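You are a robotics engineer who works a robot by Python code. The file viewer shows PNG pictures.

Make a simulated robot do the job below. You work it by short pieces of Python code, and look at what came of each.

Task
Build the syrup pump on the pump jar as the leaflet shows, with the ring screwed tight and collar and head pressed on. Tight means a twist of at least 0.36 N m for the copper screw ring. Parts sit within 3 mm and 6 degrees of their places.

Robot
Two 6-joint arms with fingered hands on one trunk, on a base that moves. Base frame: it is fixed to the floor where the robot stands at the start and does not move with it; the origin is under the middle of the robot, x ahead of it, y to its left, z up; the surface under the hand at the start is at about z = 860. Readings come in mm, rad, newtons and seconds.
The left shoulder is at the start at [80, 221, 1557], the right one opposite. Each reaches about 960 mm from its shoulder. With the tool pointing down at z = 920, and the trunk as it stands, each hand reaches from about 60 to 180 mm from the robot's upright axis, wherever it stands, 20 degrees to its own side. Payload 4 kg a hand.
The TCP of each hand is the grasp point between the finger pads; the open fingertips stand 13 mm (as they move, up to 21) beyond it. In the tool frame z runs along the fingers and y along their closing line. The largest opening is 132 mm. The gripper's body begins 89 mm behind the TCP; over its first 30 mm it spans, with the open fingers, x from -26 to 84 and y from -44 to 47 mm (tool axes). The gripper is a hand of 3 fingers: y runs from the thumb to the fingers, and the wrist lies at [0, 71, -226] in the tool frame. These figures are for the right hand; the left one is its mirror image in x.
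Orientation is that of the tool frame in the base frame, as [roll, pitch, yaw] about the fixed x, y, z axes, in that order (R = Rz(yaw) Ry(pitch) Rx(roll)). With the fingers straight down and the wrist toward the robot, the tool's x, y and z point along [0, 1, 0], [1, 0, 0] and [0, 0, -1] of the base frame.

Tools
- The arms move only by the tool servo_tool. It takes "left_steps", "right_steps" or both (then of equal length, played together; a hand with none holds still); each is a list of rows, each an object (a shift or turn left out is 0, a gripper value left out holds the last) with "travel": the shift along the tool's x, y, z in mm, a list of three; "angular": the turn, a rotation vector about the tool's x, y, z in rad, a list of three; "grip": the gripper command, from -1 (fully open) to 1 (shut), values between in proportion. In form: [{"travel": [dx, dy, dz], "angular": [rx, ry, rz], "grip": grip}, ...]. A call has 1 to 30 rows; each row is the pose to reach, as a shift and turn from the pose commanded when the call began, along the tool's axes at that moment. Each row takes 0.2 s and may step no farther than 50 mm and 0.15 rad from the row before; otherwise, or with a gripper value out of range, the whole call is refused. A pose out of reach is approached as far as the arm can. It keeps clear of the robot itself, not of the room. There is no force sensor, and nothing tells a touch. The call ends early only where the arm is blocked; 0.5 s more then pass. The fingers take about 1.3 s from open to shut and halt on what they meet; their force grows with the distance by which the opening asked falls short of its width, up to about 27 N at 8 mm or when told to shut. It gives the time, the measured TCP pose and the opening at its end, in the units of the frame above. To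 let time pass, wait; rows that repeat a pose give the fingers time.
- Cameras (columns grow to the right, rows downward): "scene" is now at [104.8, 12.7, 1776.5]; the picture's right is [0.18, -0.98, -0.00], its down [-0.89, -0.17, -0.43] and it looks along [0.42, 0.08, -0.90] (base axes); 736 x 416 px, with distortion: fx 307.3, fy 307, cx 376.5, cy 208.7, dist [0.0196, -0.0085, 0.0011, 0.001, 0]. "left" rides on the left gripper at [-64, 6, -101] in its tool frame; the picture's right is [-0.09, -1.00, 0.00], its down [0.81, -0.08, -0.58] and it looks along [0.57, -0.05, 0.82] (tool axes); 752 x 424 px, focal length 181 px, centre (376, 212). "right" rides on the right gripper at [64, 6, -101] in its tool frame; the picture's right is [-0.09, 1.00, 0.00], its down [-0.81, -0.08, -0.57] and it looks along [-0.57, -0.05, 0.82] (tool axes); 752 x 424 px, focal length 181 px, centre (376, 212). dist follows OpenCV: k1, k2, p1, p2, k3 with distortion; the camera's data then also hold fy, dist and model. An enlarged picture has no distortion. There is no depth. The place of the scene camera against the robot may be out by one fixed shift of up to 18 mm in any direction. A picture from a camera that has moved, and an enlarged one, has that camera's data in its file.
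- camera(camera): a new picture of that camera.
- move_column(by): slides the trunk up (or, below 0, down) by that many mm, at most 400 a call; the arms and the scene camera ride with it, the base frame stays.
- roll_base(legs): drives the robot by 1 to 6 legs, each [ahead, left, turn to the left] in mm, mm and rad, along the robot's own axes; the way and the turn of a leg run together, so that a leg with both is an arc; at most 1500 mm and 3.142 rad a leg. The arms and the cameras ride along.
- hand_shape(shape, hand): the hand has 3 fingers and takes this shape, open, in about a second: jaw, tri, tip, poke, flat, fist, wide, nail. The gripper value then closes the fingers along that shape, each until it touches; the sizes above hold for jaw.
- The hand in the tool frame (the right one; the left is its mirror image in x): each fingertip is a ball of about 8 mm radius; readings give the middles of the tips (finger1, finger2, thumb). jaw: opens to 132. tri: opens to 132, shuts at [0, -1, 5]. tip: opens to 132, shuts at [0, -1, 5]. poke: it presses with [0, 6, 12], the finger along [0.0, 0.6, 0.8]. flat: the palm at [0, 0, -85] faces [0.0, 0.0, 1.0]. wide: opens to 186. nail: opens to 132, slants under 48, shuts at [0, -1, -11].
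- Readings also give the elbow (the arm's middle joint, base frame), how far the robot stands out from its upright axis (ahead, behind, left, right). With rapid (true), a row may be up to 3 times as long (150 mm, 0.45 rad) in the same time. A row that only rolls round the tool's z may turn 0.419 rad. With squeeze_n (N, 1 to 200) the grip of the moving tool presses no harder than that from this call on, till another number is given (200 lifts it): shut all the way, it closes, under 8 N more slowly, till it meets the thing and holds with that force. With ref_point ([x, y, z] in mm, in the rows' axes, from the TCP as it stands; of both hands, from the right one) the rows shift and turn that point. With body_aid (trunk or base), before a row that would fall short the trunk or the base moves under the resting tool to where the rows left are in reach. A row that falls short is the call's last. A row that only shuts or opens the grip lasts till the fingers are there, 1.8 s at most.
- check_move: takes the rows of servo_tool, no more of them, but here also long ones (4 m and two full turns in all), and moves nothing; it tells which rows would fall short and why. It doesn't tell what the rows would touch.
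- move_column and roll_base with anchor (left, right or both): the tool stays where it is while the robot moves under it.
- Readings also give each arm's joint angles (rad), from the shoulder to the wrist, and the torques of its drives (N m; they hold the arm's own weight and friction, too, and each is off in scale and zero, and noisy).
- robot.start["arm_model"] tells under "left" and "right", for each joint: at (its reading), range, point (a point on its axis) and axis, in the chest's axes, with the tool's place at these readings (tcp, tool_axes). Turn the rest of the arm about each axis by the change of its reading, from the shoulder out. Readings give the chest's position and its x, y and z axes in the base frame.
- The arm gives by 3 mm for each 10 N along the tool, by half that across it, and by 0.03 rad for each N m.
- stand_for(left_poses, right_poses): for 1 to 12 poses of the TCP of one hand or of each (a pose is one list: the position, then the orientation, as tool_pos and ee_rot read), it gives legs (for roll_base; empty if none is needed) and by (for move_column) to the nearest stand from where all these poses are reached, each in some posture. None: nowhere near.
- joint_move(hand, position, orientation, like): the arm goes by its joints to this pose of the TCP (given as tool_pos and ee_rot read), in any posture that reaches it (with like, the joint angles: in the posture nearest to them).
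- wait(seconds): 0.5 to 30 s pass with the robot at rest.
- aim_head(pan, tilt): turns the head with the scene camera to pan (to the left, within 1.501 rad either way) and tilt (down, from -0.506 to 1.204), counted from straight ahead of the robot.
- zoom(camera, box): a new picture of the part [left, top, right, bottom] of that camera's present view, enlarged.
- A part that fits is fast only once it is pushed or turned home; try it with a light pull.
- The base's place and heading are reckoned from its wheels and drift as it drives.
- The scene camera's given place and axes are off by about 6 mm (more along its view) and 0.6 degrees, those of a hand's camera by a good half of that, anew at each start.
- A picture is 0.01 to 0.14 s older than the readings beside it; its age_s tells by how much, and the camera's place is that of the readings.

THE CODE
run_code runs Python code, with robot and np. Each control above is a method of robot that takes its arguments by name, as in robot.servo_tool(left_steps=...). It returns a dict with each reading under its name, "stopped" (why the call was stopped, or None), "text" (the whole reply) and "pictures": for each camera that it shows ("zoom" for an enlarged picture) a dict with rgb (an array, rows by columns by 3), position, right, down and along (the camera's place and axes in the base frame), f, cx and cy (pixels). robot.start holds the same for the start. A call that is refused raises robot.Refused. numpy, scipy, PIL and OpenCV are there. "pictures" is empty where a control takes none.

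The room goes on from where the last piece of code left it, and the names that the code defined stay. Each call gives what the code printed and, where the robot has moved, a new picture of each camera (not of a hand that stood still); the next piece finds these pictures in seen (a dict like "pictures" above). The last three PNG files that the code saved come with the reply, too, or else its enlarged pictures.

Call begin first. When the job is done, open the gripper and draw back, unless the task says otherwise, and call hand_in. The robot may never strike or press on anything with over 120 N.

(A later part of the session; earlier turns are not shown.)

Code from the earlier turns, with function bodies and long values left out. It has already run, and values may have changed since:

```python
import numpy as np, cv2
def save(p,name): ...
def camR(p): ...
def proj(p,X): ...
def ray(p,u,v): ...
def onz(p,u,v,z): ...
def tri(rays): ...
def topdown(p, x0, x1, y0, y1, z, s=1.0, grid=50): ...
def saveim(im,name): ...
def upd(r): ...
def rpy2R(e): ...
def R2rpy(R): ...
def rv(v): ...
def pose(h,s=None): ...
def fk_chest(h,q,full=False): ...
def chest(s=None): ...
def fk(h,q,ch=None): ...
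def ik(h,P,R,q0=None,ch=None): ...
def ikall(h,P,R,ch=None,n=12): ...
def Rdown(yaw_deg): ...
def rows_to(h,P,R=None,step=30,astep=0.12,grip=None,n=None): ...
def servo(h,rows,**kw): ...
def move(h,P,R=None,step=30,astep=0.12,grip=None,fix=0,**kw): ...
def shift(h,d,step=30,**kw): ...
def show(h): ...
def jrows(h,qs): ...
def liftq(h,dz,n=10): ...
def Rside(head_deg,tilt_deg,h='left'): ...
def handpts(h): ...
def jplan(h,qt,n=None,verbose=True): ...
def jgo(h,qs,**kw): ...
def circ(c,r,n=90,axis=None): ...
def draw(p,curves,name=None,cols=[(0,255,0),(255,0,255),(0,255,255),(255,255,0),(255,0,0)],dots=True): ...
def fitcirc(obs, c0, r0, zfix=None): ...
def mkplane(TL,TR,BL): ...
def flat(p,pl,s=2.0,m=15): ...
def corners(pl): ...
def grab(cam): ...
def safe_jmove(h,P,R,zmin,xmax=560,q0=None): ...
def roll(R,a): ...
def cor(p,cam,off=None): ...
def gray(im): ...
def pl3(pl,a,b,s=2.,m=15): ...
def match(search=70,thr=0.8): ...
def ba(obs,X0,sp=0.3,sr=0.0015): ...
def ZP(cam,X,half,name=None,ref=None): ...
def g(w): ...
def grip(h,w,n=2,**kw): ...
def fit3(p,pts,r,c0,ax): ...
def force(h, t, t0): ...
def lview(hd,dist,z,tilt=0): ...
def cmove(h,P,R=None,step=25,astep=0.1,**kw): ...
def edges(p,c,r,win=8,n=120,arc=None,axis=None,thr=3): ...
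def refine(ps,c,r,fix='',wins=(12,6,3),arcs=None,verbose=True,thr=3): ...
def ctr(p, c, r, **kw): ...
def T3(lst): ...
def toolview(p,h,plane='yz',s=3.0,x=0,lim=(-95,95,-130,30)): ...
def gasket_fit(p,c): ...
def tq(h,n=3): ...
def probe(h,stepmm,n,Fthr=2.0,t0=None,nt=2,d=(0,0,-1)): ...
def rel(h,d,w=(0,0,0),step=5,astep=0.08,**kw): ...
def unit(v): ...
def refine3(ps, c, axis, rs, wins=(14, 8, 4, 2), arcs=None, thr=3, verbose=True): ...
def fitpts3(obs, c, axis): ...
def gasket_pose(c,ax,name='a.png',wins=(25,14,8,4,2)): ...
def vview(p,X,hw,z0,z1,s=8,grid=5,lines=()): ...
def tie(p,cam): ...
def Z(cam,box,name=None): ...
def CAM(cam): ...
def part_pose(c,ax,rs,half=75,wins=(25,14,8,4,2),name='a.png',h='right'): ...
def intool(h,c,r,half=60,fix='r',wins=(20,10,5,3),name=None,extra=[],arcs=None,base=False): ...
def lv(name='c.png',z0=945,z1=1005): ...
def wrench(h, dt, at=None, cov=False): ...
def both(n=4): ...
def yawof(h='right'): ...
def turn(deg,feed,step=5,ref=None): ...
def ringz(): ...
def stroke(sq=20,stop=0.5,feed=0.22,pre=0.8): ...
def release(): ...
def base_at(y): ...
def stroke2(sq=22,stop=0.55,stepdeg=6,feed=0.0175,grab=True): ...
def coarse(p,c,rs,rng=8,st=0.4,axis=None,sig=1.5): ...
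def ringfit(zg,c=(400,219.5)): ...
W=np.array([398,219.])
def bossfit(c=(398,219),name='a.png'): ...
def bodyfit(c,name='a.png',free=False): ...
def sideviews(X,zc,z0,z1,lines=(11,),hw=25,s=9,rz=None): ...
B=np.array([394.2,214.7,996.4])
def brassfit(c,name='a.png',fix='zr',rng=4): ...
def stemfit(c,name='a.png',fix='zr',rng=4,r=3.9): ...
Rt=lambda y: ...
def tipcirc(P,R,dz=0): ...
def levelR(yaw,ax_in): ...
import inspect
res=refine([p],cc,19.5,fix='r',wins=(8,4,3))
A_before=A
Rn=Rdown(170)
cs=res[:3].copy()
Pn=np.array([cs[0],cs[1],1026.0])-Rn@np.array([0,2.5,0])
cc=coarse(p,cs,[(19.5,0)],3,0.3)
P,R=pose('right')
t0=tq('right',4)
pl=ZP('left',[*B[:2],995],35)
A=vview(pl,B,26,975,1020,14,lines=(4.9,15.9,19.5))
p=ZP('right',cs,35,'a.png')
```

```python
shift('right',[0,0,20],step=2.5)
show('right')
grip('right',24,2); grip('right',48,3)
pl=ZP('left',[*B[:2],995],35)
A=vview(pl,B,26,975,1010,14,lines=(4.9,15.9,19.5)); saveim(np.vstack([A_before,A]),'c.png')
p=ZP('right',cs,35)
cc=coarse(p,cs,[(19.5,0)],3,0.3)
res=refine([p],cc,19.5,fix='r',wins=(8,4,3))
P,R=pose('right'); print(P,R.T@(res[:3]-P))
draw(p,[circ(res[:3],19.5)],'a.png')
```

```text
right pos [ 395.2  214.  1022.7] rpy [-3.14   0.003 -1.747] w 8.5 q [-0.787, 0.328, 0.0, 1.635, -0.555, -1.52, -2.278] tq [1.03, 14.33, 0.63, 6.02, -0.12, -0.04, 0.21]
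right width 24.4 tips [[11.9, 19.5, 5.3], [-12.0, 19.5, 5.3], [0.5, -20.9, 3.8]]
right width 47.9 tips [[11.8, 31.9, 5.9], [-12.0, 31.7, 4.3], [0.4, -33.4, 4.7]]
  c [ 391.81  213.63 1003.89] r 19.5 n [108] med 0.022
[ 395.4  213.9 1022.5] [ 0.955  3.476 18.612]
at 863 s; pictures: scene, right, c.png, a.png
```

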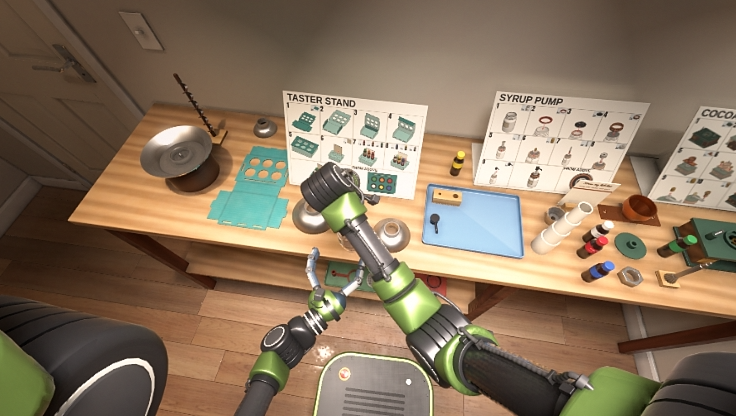

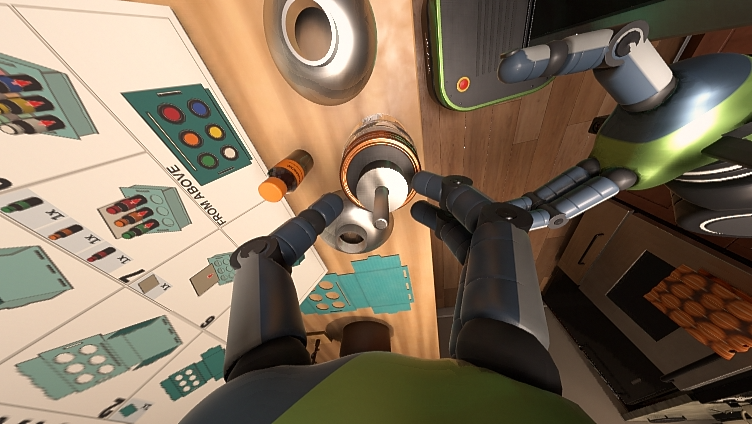

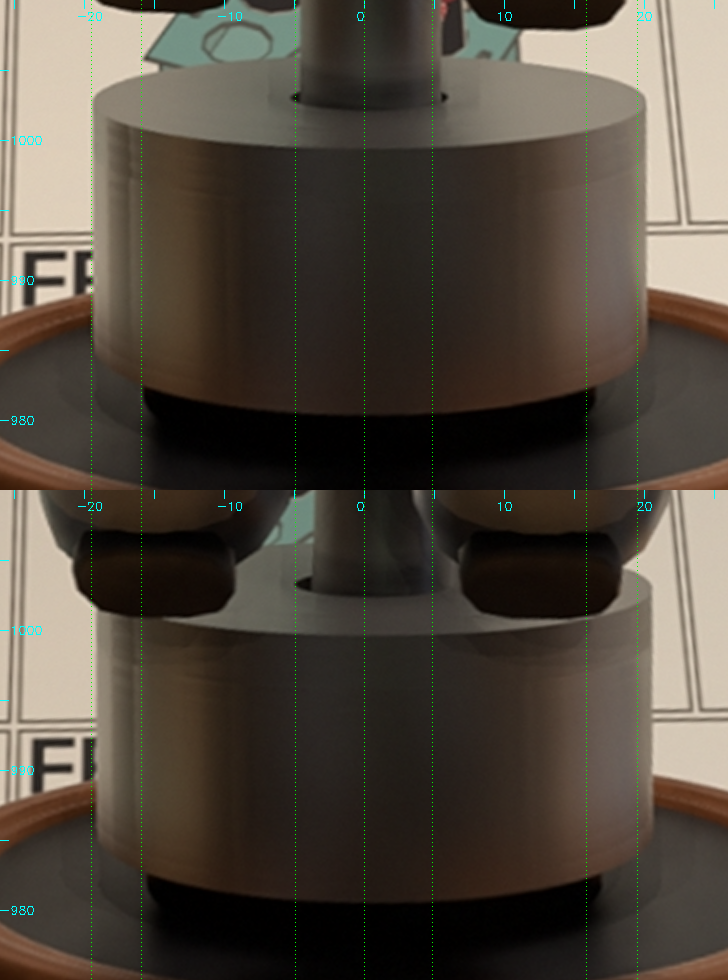

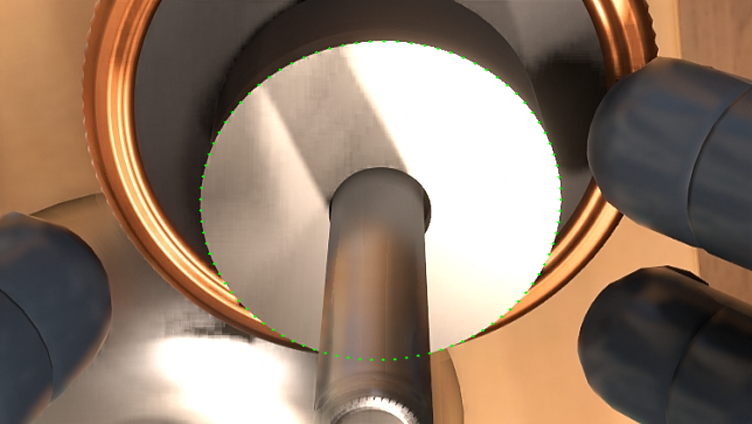

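```python
rel('right',[0.9,1.5,9],[0,0,0],step=5)
rel('right',[0,0,9.5],[0,0,0],step=5)
grip('right',36,2,squeeze_n=4)
servo('right',[{'grip':1}]*8,squeeze_n=4)
show('right')
pl0=ZP('left',[*B[:2],975],50)
A0=vview(pl0,B,45,950,1015,8,lines=(19.5,))
t0=tq('right',4)
for i in range(4):
    shift('right',[0,0,1.0],step=1)
    t=tq('right',2); print(i,pose('right')[0],np.round(force('right',t,t0),1))
pl=ZP('left',[*B[:2],975],50)
A=vview(pl,B,45,950,1015,8,lines=(19.5,)); saveim(np.hstack([A0,A]),'c.png')
```

```text
right width 36.2 tips [[12.2, 27.1, 5.5], [-11.6, 27.4, 6.6], [0.4, -26.4, 3.5]]
right pos [ 394.1  213.4 1003. ] rpy [ 3.141  0.003 -1.747] w 31.5 q [-0.787, 0.314, 0.0, 1.6, -0.557, -1.48, -2.25] tq [0.87, 14.11, 0.34, 6.51, -0.26, 0.11, 0.31]
0 [ 394.5  212.8 1005.1] [ 0.7  0.3 -2.1]
1 [ 394.9  212.6 1005.3] [ 0.7 -0.1 -2. ]
2 [ 394.6  213.6 1007.1] [ 0.8  0.1 -2.6]
3 [ 395.   213.3 1007.3] [ 0.8 -0.1 -2.4]
at 874 s; pictures: scene, right, c.png
```

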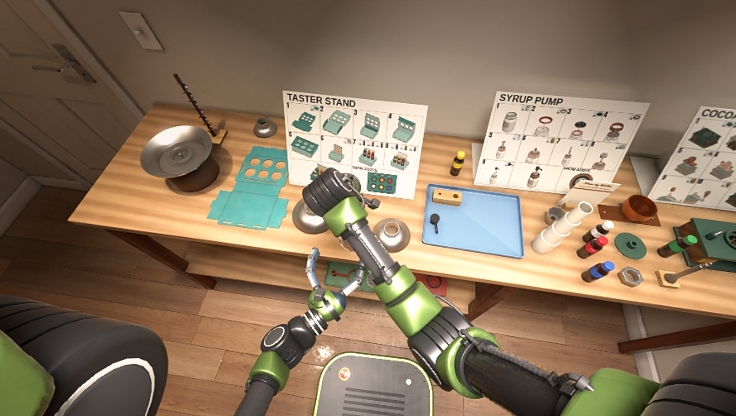

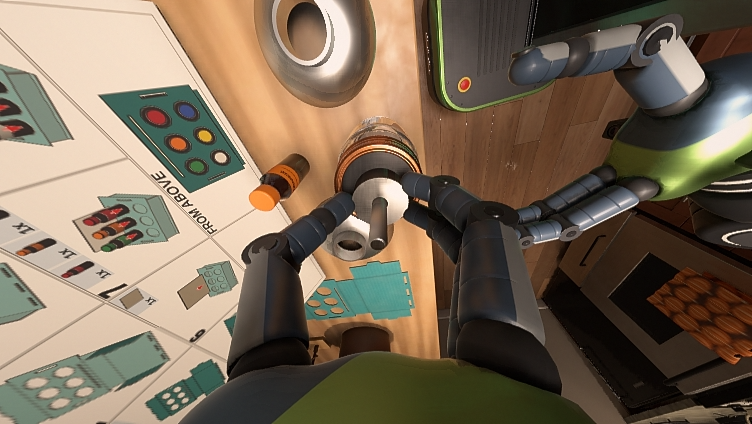

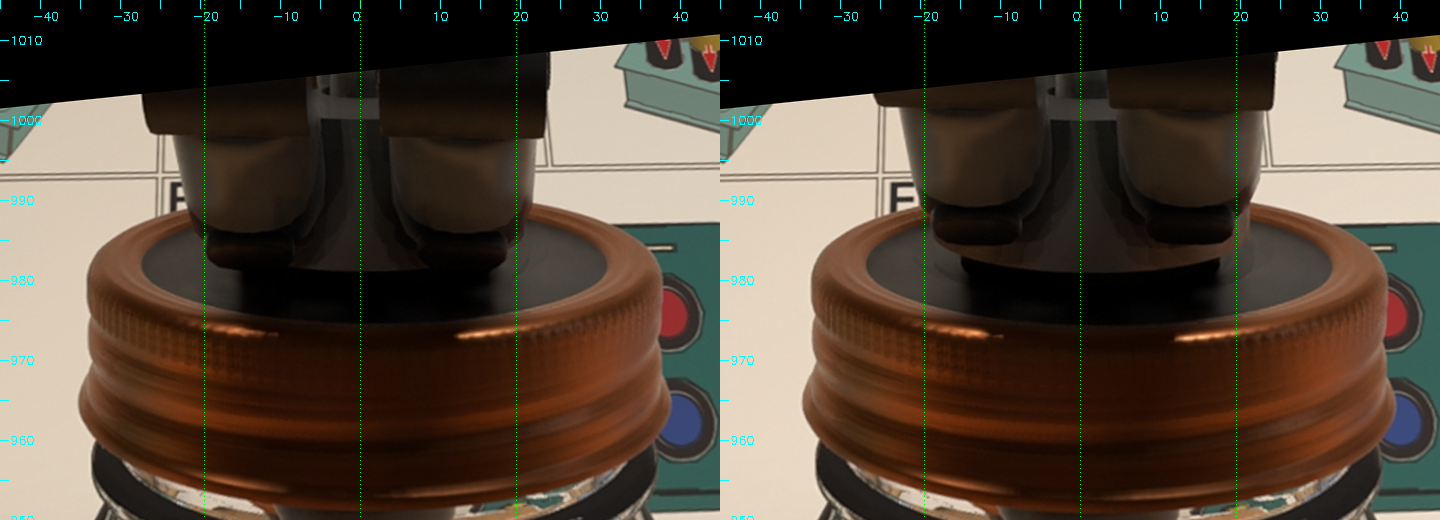

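```python
grip('right',40,3)
shift('right',[0,-0.5,-3],step=2)
servo('right',[{'grip':1}]*8,squeeze_n=8)
show('right')
pl0=ZP('left',[*B[:2],975],50)
A0=vview(pl0,B,45,950,1012,8,lines=(19.5,))
t0=tq('right',4)
for i in range(4):
    shift('right',[0,0,1.0],step=1)
    t=tq('right',2); print(i,pose('right')[0],np.round(force('right',t,t0),1))
pl=ZP('left',[*B[:2],975],50)
A=vview(pl,B,45,950,1012,8,lines=(19.5,)); saveim(np.hstack([A0,A]),'c.png')
```

```text
right width 39.6 tips [[12.2, 28.6, 5.2], [-11.4, 28.3, 6.1], [-0.1, -28.5, 3.5]]
right pos [ 394.8  212.1 1005.3] rpy [ 3.141  0.003 -1.747] w 31.5 q [-0.785, 0.312, 0.0, 1.607, -0.557, -1.482, -2.253] tq [1.32, 14.22, 0.45, 7.07, -0.3, 0.09, 0.27]
0 [ 394.9  211.9 1005.8] [ 0.3  0.1 -1.4]
1 [ 394.2  212.1 1006. ] [ 0.8 -0.  -2.6]
2 [ 394.5  213.3 1008.3] [ 0.9 -0.  -3. ]
3 [ 394.5  212.  1010.5] [ 0.8  0.  -2.6]
at 884 s; pictures: scene, c.png
```

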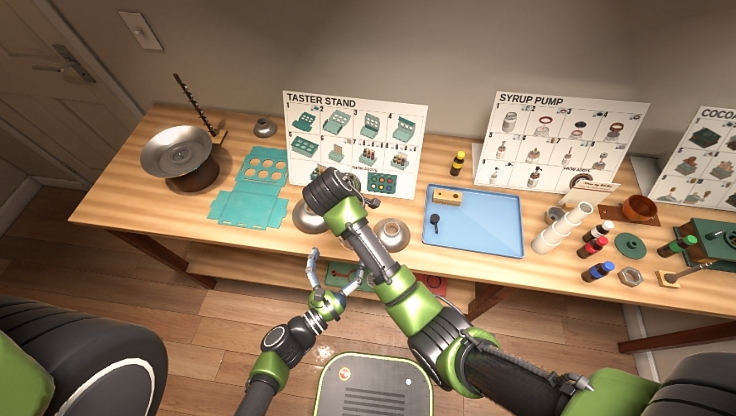

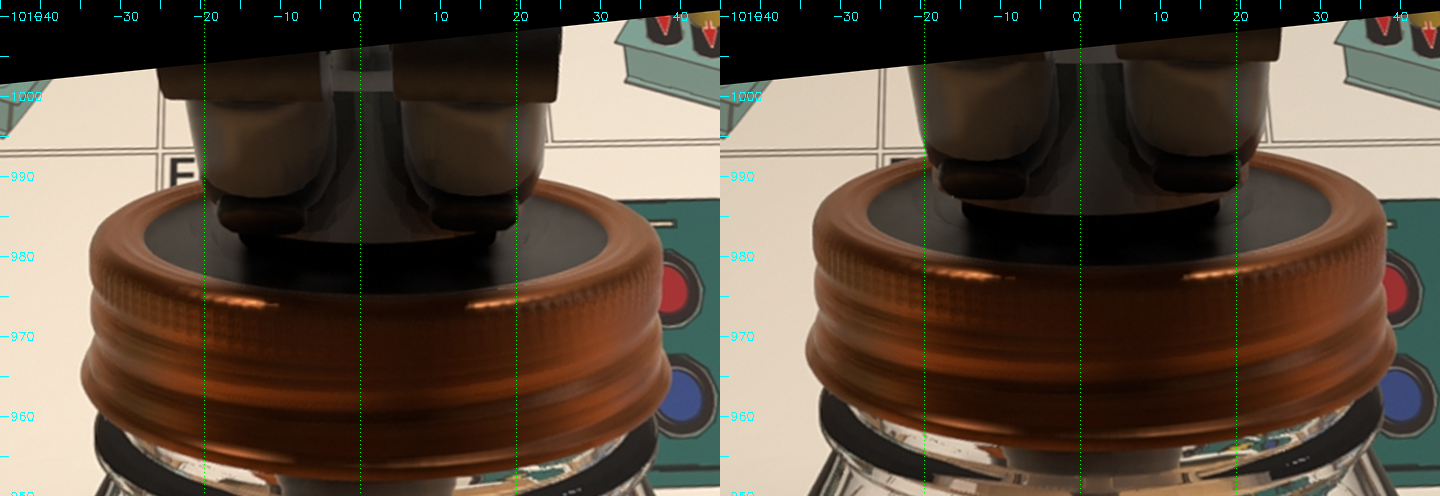

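```python
for i in range(5):
    shift('right',[0,0,-1.0],step=1)
    t=tq('right',2); print(i,pose('right')[0],np.round(force('right',t,t0),1))
grip('right',36,3); grip('right',55,3)
shift('right',[0,0,30],step=10)
shift('right',[0,0,45],step=15)
show('right')
sideviews(B,960,860,1055,(4.9,15.9,39),50,4)
p=ZP('right',[*B[:2],1003],60,'a.png')
```

```text
0 [ 394.   212.5 1008.4] [ 0.  -0.4 -1.6]
1 [ 395.7  211.1 1006.4] [ 0.4 -0.3 -2.4]
2 [ 394.9  212.4 1005.6] [ 0.5 -0.1 -1.8]
3 [ 393.7  211.  1005.8] [ 0.2 -0.6 -0.9]
4 [ 393.8  212.5 1005.2] [-0.3 -0.9  2.3]
right width 35.8 tips [[12.9, 24.8, 4.9], [-11.9, 26.5, 5.1], [-0.2, -27.3, 4.1]]
right width 54.8 tips [[12.6, 35.0, 5.8], [-11.5, 35.2, 5.4], [0.1, -36.0, 4.3]]
right pos [ 393.7  213.8 1077.4] rpy [-3.14   0.003 -1.747] w 54.9 q [-0.789, 0.377, 0.0, 1.733, -0.557, -1.646, -2.353] tq [1.1, 14.79, 0.43, 6.24, -0.03, -0.01, 0.22]
at 894 s; pictures: scene, right, c.png, a.png
```

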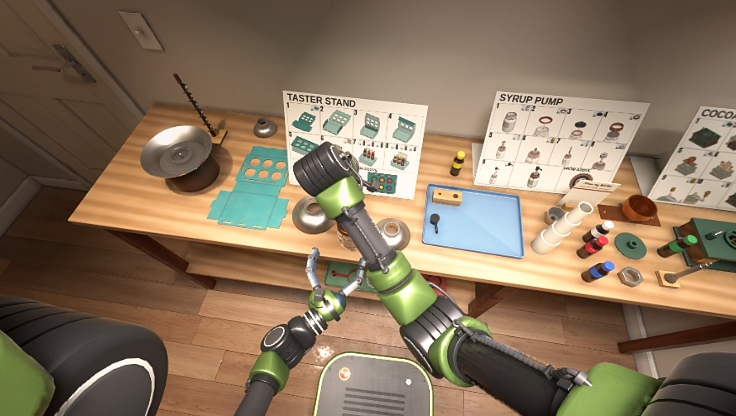

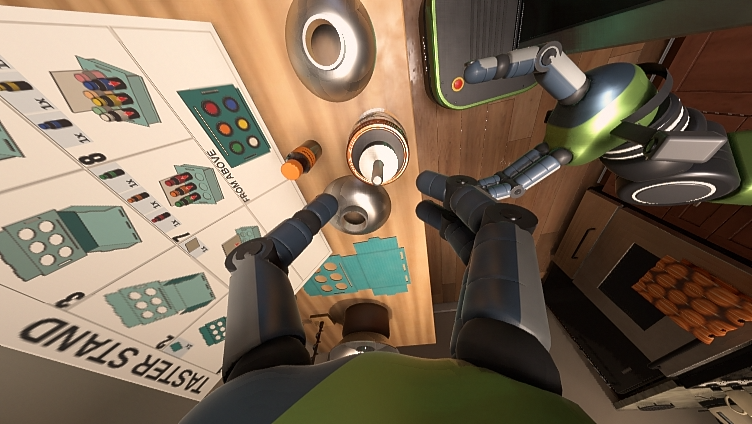

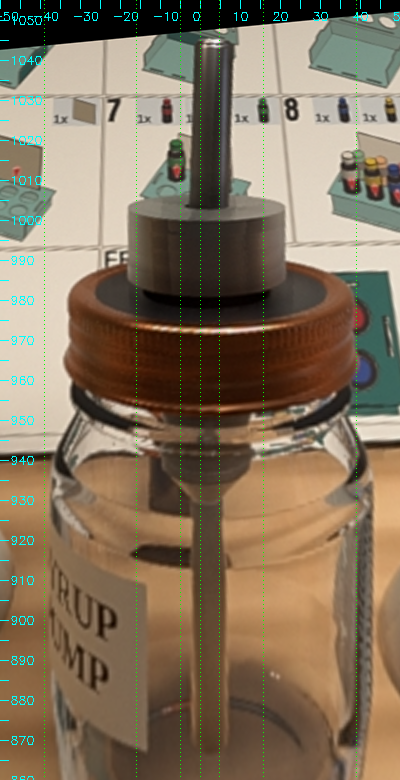

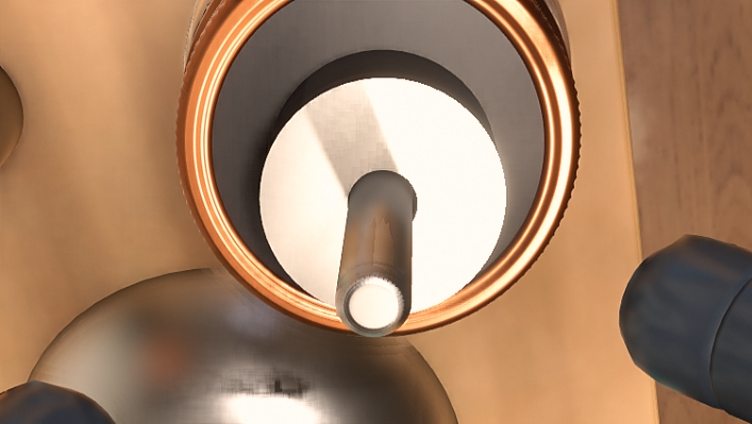

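```python
c0=np.array([392,212.5,1003.5])
p=ZP('right',[392,212.5,1020],50)
cc=coarse(p,c0,[(19.5,0)],3,0.3)
res=refine([p],cc,19.5,fix='r',wins=(8,4,3))
st=coarse(p,np.array([393,212.,1044.5]),[(3.4,0)],5,0.2); print(st)
draw(p,[circ(res[:3],19.5),circ(st,3.4),circ([st[0],st[1],1043],4.9),circ([res[0],res[1],1044.5],3.4)],'a.png')
pl=ZP('left',[*B[:2],1020],45)
A=vview(pl,B,26,975,1050,10,lines=(4.9,15.9,19.5)); saveim(A,'c.png')
```

```text
c [ 393.03  212.84 1003.7 ] r 19.5 n [114] med 0.032
[ 393.6  210.6 1044.5]
at 894 s; pictures: a.png, c.png
```

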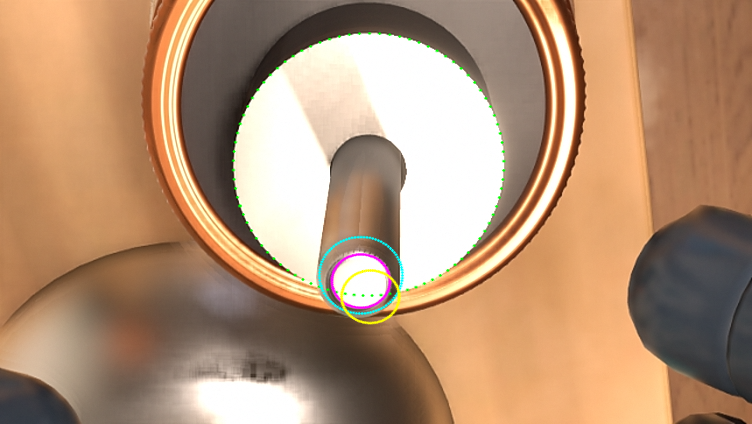

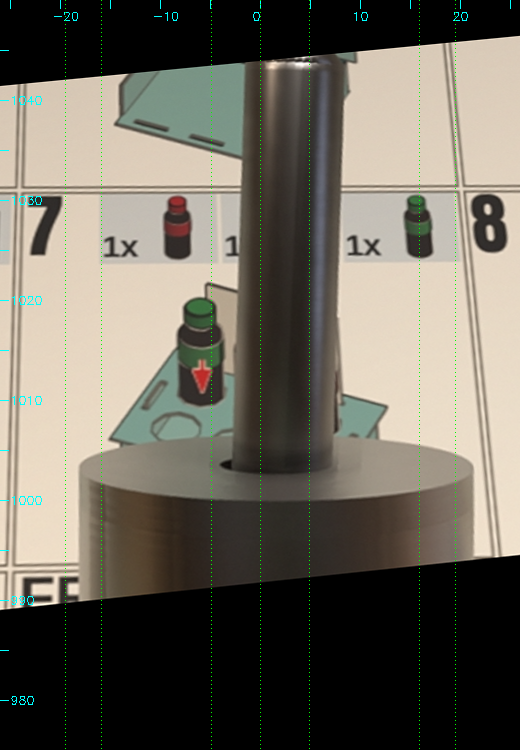

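```python
B=np.array([392.8,212.7])
shift('right',[0,0,15],step=15)
cmove('right',np.array([470,-30,1092.]),Rdown(120),step=35,astep=0.1)
show('right')
import cv2
def unwrap(p,C,Rr,h0,h1,z0,z1,s=6):
    hs=np.arange(h0,h1,0.25); zs=np.arange(z1,z0,-1/s)
    H,Zz=np.meshgrid(np.radians(hs),zs)
    X=np.stack([C[0]+Rr*np.cos(H),C[1]+Rr*np.sin(H),Zz],-1).reshape(-1,3)
    uv=proj(p,X); uv=np.asarray(uv)
    if uv.shape[0]==2 and uv.shape[1]!=2: uv=uv.T
    im=cv2.remap(p['rgb'],uv[:,0].reshape(H.shape).astype(np.float32),uv[:,1].reshape(H.shape).astype(np.float32),cv2.INTER_LINEAR)
    im=np.ascontiguousarray(im)
    for h in range(int(np.ceil(h0/10)*10),h1,10):
        c=int((h-h0)*4); im[:12,c]=(0,255,255); cv2.putText(im,str(h),(c-12,24),0,0.35,(0,255,255),1)
    return im
ps=ZP('scene',[*B,910],90); 
pl=ZP('left',[*B,900],70)
saveim(np.vstack([unwrap(ps,B,38.5,90,260,865,945,4),unwrap(pl,B,38.5,90,260,865,945,4)]),'u.png')
saveim(ps['rgb'],'s.png')
```

```text
right pos [ 471.8  -30.4 1093.9] rpy [ 3.136  0.    -2.618] w 54.9 q [-0.319, 0.379, 0.0, 1.785, -0.723, -1.899, -2.108] tq [0.82, 14.37, 0.77, 5.23, -0.19, -0.11, 0.3]
at 898 s; pictures: scene, right, u.png, s.png
```

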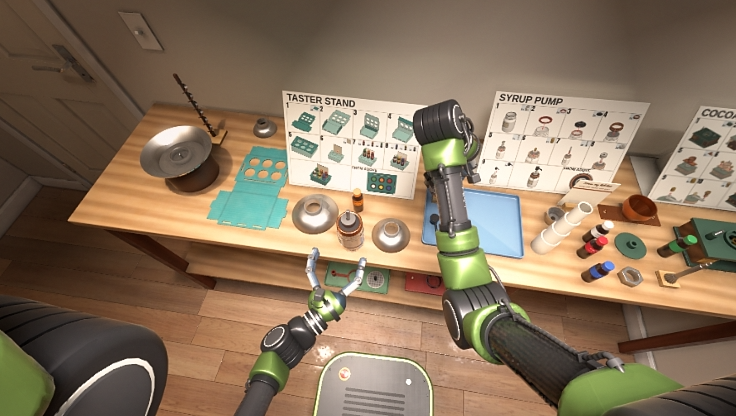

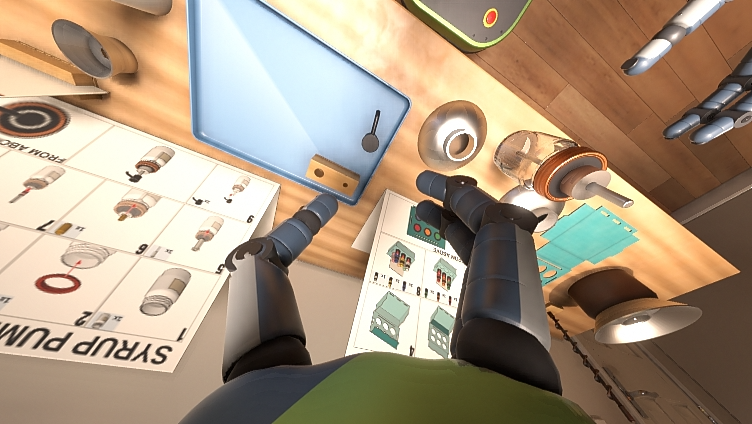

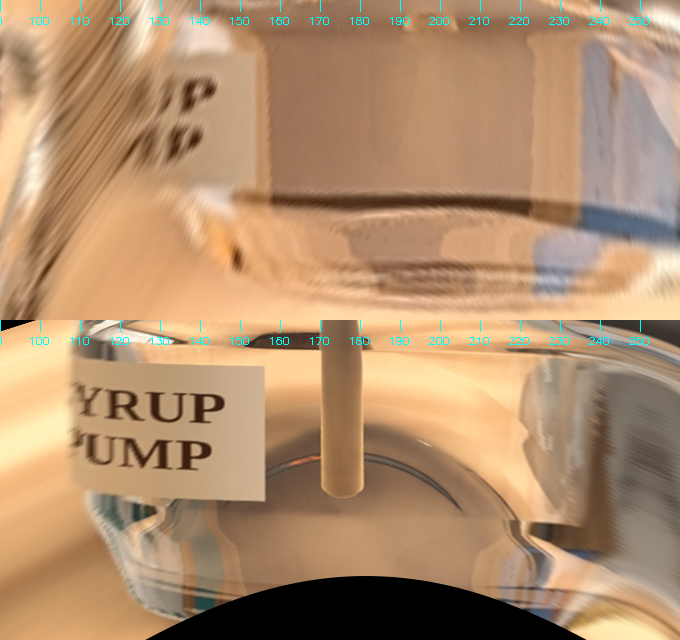

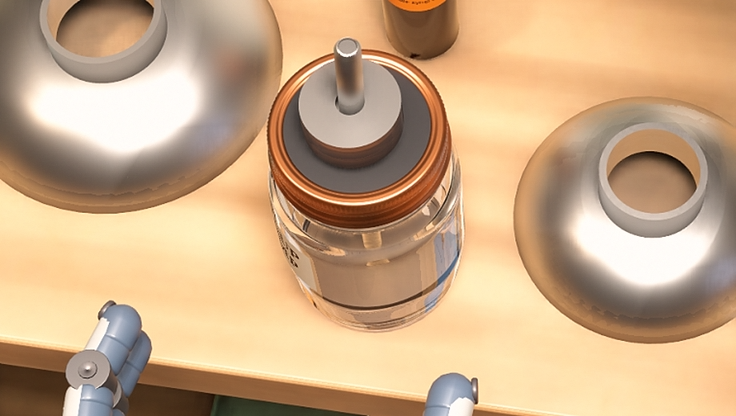

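```python
PL0,RL0=pose('left')
cmove('left',PL0+np.array([0,190,0]),RL0,step=35)
show('left')
pl=ZP('left',[*B,910],90,'l.png')
saveim(unwrap(pl,B,38.5,50,220,865,945,6),'u.png')
p=Z('scene',[470,130,660,210],'s.png')
```

```text
NOT MOVED: left hand would fall short: row 1, 2, 3, 4, 5, 6 (row 1: the arm would meet the robot's body; short by 5.0 mm and 0.0 rad; another posture of the arm reaches the last pose; with body_aid the robot looks for a place from which the rows are in reach)
left fingertips at the last pose, as now bent (base frame): [[300.0, 477.0, 987.0], [300.0, 477.0, 963.0], [290.0, 353.0, 975.0]]
left pos [290.3 224.3 976.5] rpy [-1.417  1.569 -1.492] w 107.4 q [-0.096, -0.639, 0.0, 1.712, 2.107, -0.817, -0.714] tq [-0.51, -5.71, -0.11, 7.62, 0.66, -0.45, -0.24]
at 898 s; pictures: scene, l.png, u.png, s.png
```

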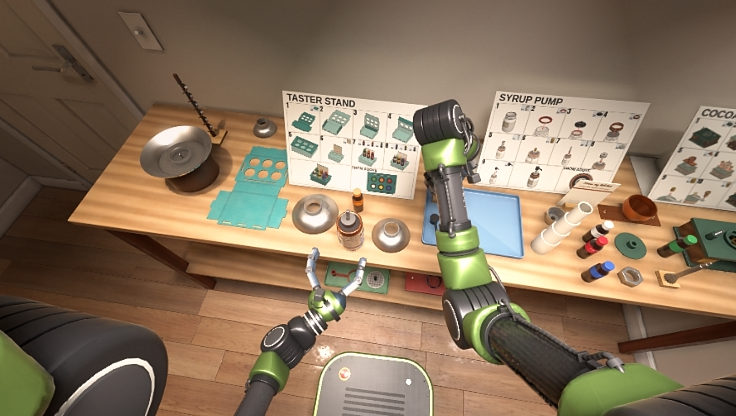

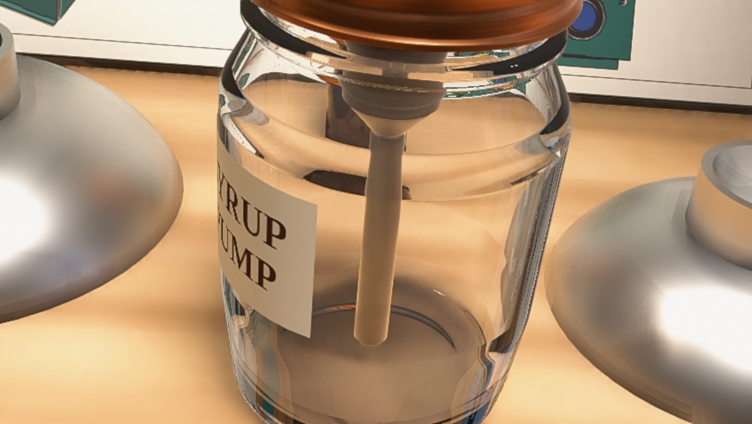

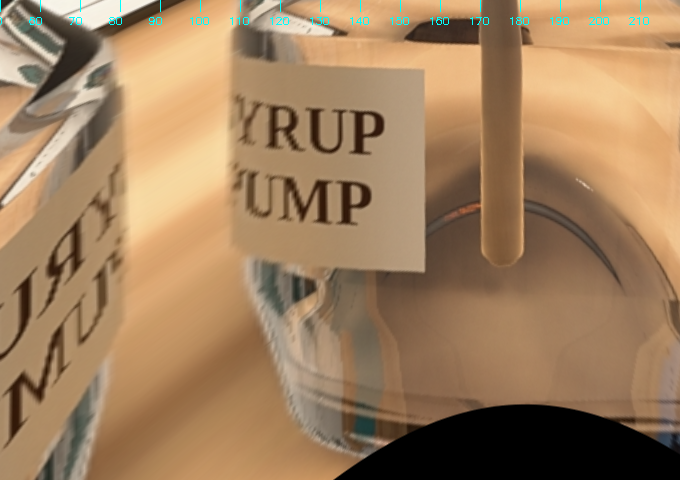

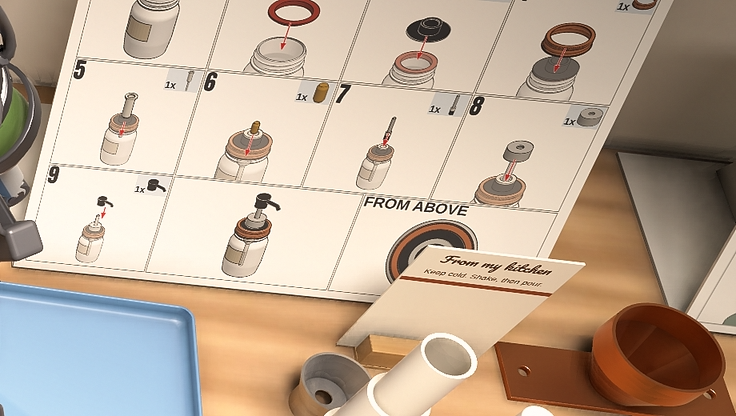

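```python
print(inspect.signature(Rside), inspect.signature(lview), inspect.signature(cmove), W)
def Rz(d):
    a=np.radians(d); return np.array([[np.cos(a),-np.sin(a),0],[np.sin(a),np.cos(a),0],[0,0,1]])
from scipy.spatial.transform import Rotation as Rot
def rows_to(h,P,R,n=6):
    P0,R0=pose(h); d=R0.T@(P-P0); w=Rot.from_matrix(R0.T@R).as_rotvec()
    return [{'travel':list(d*(i+1)/n),'angular':list(w*(i+1)/n)} for i in range(n)]
for dP,hd in [((10,150,10),10),((15,170,20),15),((10,190,30),20),((20,150,60),0),((20,150,100),0)]:
    r=robot.check_move(left_steps=rows_to('left',PL0+np.array(dP),Rz(hd)@RL0))
    print(dP,hd,r['text'][:200])
```

```text
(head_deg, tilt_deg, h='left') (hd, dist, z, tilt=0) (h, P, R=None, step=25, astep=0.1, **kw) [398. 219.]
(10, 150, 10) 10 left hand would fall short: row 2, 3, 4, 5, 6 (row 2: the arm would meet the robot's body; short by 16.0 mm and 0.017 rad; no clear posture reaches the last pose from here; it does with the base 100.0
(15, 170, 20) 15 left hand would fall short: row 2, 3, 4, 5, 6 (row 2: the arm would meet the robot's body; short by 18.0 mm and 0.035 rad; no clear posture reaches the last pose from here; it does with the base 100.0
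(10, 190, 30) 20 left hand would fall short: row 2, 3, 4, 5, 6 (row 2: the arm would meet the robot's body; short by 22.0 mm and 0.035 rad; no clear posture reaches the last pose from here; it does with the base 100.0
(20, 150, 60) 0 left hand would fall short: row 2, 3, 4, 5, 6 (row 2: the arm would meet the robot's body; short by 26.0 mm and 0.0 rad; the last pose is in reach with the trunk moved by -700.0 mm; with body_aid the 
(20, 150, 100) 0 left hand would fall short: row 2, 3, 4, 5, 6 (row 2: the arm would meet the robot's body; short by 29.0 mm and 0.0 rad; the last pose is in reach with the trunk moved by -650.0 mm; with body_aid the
at 898 s; pictures: scene
```

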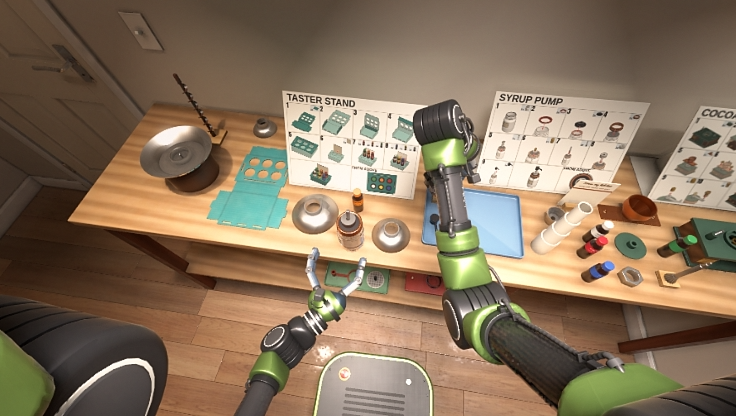

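```python
pl=ZP('left',[*(B+np.array([-25,25])),915],40,'l.png')
ims=[unwrap(pl,B,r_,80,180,885,940,6) for r_ in (39,40,41,42)]
saveim(np.vstack([np.hstack(ims[:2]),np.hstack(ims[2:])]),'u.png')
```

```text
at 898 s; pictures: l.png, u.png
```

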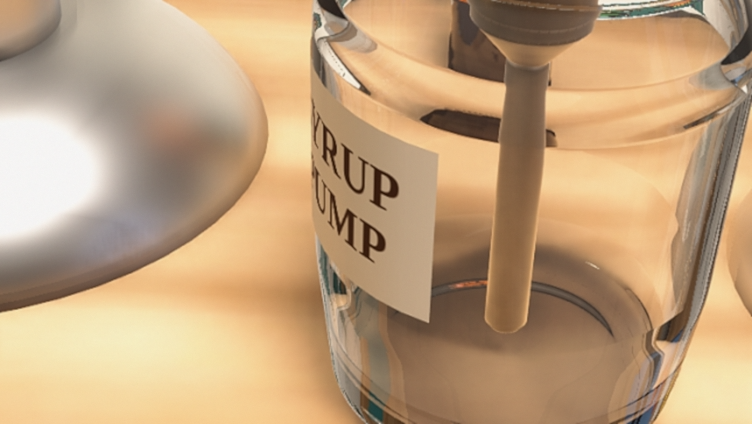

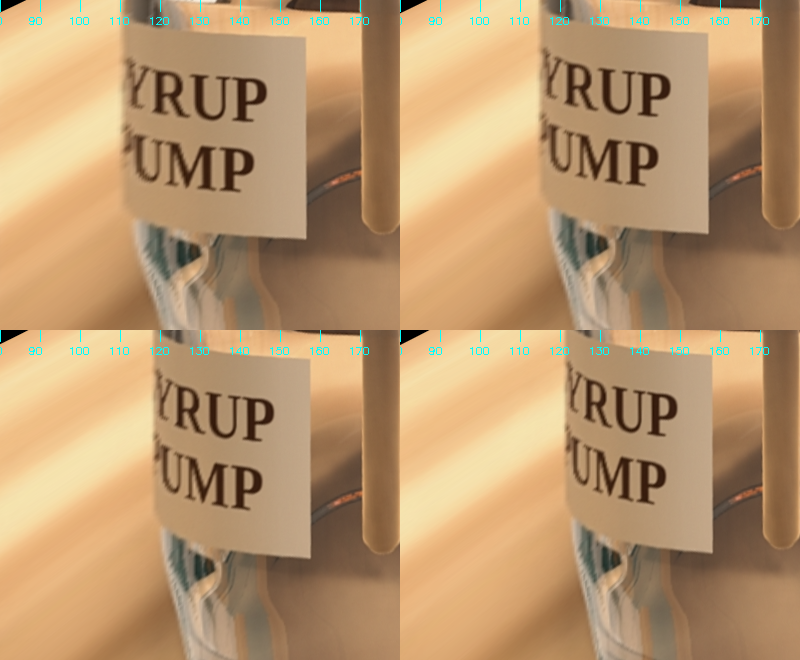

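```python
ims=[unwrap(pl,B,r_,80,180,885,940,6) for r_ in (37,37.4,37.8,38.2)]
saveim(np.vstack([np.hstack(ims[:2]),np.hstack(ims[2:])]),'u.png')
p=ZP('right',[475,-36,880],45,'h.png')
```

```text
at 898 s; pictures: u.png, h.png
```

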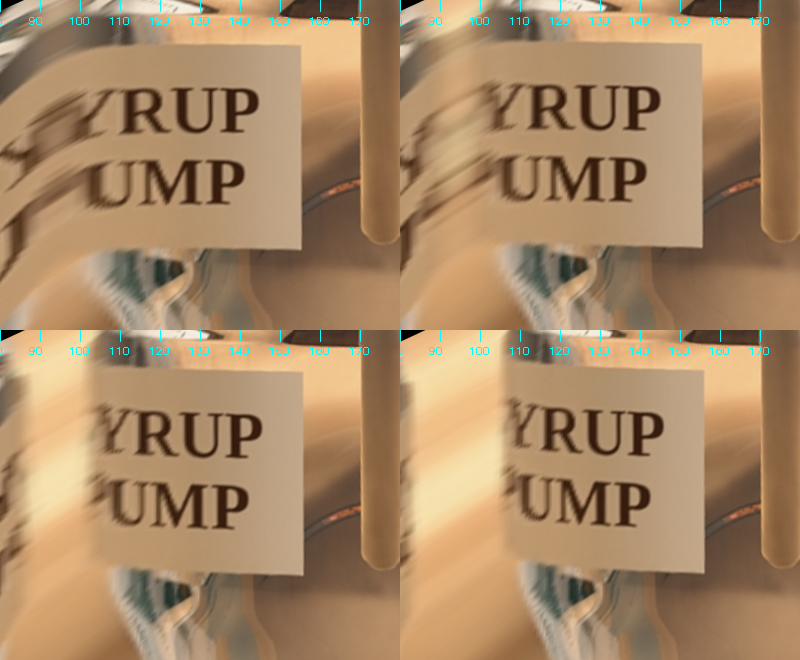

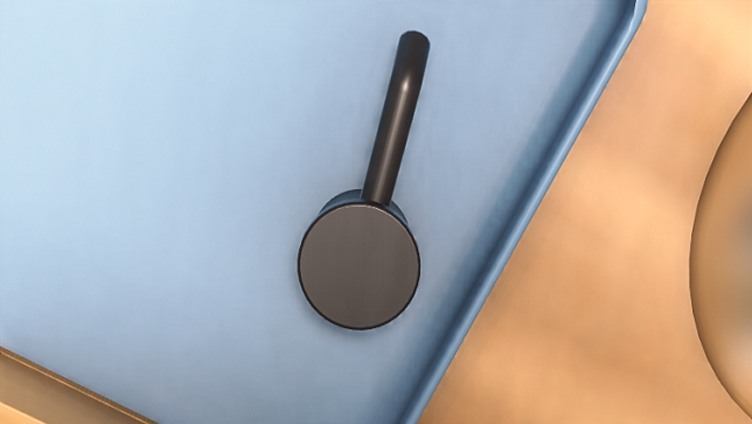

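```python
p_hi=ZP('right',[475,-36,880],45)
cmove('right',np.array([486,-35,950.]),Rdown(100),step=30,astep=0.1)
show('right')
p=ZP('right',[478,-30,880],45,'h.png')
c0=coarse(p,np.array([486,-34,887.7]),[(14,0)],5,0.3); print(c0)
res=refine([p,p_hi],c0,14,wins=(6,4,3))
saveim(topdown(p,430,520,-70,15,877,8,10),'t.png')
draw(p,[circ(res[:3],res[3])],'h.png')
```

```text
Traceback (most recent call last):
  File "code148", line 2, in <module>
    cmove('right',np.array([486,-35,950.]),Rdown(100),step=30,astep=0.1)
    ~~~~~^^^^^^^^^^^^^^^^^^^^^^^^^^^^^^^^^^^^^^^^^^^^^^^^^^^^^^^^^^^^^^^
  File "code40", line 3, in cmove
    P=np.array(P,float); rows=rows_to(h,P,R,step,astep)
                              ~~~~~~~^^^^^^^^^^^^^^^^^^
TypeError: rows_to() takes from 3 to 4 positional arguments but 5 were given
at 898 s; pictures: 1816_zoom.png
```

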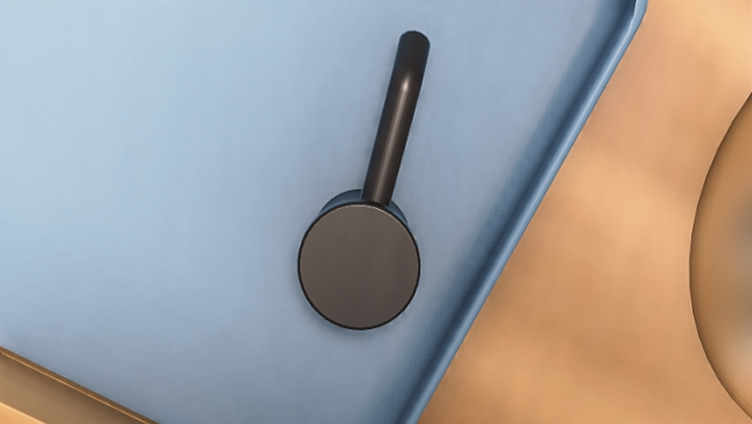

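```python
import types,dis
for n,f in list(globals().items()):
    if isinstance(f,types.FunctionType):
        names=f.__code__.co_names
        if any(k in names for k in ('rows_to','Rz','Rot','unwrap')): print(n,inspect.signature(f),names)
dis.dis(move); dis.dis(cmove)
```

```text
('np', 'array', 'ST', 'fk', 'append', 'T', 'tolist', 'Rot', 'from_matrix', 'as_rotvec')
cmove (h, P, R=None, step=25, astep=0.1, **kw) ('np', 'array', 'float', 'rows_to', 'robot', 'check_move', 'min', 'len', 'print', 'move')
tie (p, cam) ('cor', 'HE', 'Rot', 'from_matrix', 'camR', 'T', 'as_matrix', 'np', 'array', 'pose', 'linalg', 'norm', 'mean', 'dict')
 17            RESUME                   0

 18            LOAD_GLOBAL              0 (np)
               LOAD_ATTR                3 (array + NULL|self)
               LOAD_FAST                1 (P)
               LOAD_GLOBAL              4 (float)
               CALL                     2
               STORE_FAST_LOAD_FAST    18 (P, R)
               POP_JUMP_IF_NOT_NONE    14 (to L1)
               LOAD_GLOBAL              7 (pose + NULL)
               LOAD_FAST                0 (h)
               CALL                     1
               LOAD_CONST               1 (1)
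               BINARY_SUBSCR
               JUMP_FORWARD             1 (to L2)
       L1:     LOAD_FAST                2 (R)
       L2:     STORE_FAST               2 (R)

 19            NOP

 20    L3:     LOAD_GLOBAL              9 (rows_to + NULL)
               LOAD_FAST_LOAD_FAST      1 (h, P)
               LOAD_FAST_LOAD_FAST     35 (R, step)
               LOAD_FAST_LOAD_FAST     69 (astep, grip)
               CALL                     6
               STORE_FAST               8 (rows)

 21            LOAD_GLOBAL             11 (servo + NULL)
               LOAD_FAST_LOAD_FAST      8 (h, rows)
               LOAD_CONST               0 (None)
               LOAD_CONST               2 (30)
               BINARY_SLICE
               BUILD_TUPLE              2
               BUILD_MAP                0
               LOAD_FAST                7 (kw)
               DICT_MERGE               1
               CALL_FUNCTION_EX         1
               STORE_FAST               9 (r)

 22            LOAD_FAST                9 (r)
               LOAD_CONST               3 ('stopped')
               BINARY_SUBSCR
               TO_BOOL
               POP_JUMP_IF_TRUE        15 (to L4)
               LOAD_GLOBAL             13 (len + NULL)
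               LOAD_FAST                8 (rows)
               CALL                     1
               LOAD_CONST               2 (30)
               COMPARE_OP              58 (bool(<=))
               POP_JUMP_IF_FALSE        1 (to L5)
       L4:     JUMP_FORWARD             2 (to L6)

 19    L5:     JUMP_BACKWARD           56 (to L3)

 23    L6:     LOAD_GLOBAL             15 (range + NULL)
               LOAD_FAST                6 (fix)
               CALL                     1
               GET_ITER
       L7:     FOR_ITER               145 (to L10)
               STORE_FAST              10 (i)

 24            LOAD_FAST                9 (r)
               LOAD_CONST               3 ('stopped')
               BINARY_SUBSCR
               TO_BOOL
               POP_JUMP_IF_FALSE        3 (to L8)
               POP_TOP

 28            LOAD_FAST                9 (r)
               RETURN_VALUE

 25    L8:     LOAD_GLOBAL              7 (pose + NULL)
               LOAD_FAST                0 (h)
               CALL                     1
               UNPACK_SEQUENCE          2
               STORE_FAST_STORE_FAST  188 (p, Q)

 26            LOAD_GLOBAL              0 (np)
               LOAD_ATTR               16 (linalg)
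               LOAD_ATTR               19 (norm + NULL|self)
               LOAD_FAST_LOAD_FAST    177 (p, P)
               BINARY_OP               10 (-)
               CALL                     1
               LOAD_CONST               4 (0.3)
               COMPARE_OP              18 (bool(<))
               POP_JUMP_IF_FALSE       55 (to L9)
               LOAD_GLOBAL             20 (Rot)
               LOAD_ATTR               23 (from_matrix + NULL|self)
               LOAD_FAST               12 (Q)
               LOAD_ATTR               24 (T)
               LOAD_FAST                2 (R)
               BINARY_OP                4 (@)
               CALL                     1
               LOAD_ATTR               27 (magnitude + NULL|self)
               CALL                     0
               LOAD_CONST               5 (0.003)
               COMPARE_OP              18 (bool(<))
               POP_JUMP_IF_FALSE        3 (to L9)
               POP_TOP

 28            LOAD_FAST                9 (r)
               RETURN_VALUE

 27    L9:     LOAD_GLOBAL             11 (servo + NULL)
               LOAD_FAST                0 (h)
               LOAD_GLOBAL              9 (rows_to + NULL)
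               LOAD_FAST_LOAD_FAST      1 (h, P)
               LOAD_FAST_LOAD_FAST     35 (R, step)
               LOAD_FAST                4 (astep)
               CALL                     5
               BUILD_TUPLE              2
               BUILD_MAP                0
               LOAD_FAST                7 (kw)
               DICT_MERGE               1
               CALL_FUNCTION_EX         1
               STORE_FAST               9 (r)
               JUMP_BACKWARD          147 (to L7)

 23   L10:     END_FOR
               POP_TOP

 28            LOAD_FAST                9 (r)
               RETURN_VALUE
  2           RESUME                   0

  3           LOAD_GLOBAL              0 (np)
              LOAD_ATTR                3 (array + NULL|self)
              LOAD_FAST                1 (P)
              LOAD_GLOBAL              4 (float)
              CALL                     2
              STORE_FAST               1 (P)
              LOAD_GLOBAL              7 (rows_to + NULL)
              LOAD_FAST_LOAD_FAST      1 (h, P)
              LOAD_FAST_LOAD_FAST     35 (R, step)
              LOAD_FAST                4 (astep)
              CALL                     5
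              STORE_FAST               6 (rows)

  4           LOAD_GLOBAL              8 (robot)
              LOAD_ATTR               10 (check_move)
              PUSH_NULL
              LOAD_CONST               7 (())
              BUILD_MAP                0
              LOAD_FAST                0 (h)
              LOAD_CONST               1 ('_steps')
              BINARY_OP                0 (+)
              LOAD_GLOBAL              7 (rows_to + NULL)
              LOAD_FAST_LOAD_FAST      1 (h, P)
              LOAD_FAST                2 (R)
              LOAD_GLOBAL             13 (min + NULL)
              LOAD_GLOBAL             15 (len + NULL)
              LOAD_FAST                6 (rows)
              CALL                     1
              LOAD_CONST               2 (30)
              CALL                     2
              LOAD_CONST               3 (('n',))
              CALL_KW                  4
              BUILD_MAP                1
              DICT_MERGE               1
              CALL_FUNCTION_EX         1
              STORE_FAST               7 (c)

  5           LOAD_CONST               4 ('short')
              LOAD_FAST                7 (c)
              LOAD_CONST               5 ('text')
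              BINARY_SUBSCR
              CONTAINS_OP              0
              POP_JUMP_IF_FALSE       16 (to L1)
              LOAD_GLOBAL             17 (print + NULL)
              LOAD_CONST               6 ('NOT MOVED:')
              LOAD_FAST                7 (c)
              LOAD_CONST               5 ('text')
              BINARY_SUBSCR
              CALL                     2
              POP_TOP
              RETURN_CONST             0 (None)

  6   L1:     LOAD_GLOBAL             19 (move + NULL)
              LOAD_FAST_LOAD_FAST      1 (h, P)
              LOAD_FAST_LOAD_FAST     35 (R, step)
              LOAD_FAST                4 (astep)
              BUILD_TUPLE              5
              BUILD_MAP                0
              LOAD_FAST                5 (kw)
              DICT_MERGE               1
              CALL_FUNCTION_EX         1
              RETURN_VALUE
at 898 s; pictures: none, as the robot has not moved
```

```python
def rows_to(h,P,R=None,step=25,astep=0.1,grip=None,n=None):
    P0,R0=pose(h)
    if R is None: R=R0
    d=R0.T@(np.array(P,float)-P0); w=Rot.from_matrix(R0.T@R).as_rotvec()
    if n is None: n=max(1,int(np.ceil(np.linalg.norm(d)/step)),int(np.ceil(np.linalg.norm(w)/astep)))
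    rows=[{'travel':[float(x) for x in d*(i+1)/n],'angular':[float(x) for x in w*(i+1)/n]} for i in range(n)]
    if grip is not None:
        for r_ in rows: r_['grip']=grip
    return rows
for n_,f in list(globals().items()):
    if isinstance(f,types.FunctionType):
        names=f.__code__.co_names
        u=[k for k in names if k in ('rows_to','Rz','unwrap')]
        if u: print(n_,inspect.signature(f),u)
print(rows_to('right',[486,-35,950.],Rdown(100),30,0.1))
print(np.round(Rdown(100),3), np.round(lview(-4,108,975,0)[1],3))
```

```text
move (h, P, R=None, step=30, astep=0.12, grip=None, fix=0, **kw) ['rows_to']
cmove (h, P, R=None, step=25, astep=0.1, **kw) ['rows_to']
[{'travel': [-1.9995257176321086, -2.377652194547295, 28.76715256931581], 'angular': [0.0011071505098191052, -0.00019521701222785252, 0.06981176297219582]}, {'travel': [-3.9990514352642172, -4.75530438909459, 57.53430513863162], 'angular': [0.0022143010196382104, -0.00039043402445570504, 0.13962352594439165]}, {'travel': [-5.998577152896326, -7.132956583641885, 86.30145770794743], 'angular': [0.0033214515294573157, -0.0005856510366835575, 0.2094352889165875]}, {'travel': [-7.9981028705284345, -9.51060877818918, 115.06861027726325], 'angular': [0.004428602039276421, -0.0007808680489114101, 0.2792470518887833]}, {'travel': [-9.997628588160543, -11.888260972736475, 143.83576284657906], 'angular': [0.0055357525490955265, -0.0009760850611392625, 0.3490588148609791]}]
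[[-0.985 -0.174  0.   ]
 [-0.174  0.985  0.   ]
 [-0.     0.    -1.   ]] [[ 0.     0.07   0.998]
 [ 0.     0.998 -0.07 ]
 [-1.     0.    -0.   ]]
at 898 s; pictures: none, as the robot has not moved
```

```python
cmove('right',np.array([486,-35,950.]),Rdown(100),step=30,astep=0.1)
show('right')
p=ZP('right',[478,-30,880],45,'h.png')
c0=coarse(p,np.array([486,-34,887.7]),[(14,0)],5,0.3); print(c0)
res=refine([p,p_hi],c0,14,wins=(6,4,3))
saveim(topdown(p,430,520,-70,15,877,8,10),'t.png')
draw(p,[circ(res[:3],res[3])],'h.png')
```

```text
right pos [484.1 -35.8 947.7] rpy [-3.14   0.001 -2.969] w 54.9 q [-0.304, 0.367, 0.0, 1.358, -0.71, -1.772, -1.569] tq [1.23, 14.0, 1.06, 5.88, -0.13, -0.22, 0.37]
[485.8 -34.5 887.7]
  c [488.2  -34.28 881.2 ] r 14.72 n [120, 120] med 0.124
at 899 s; pictures: scene, right, t.png, h.png
```

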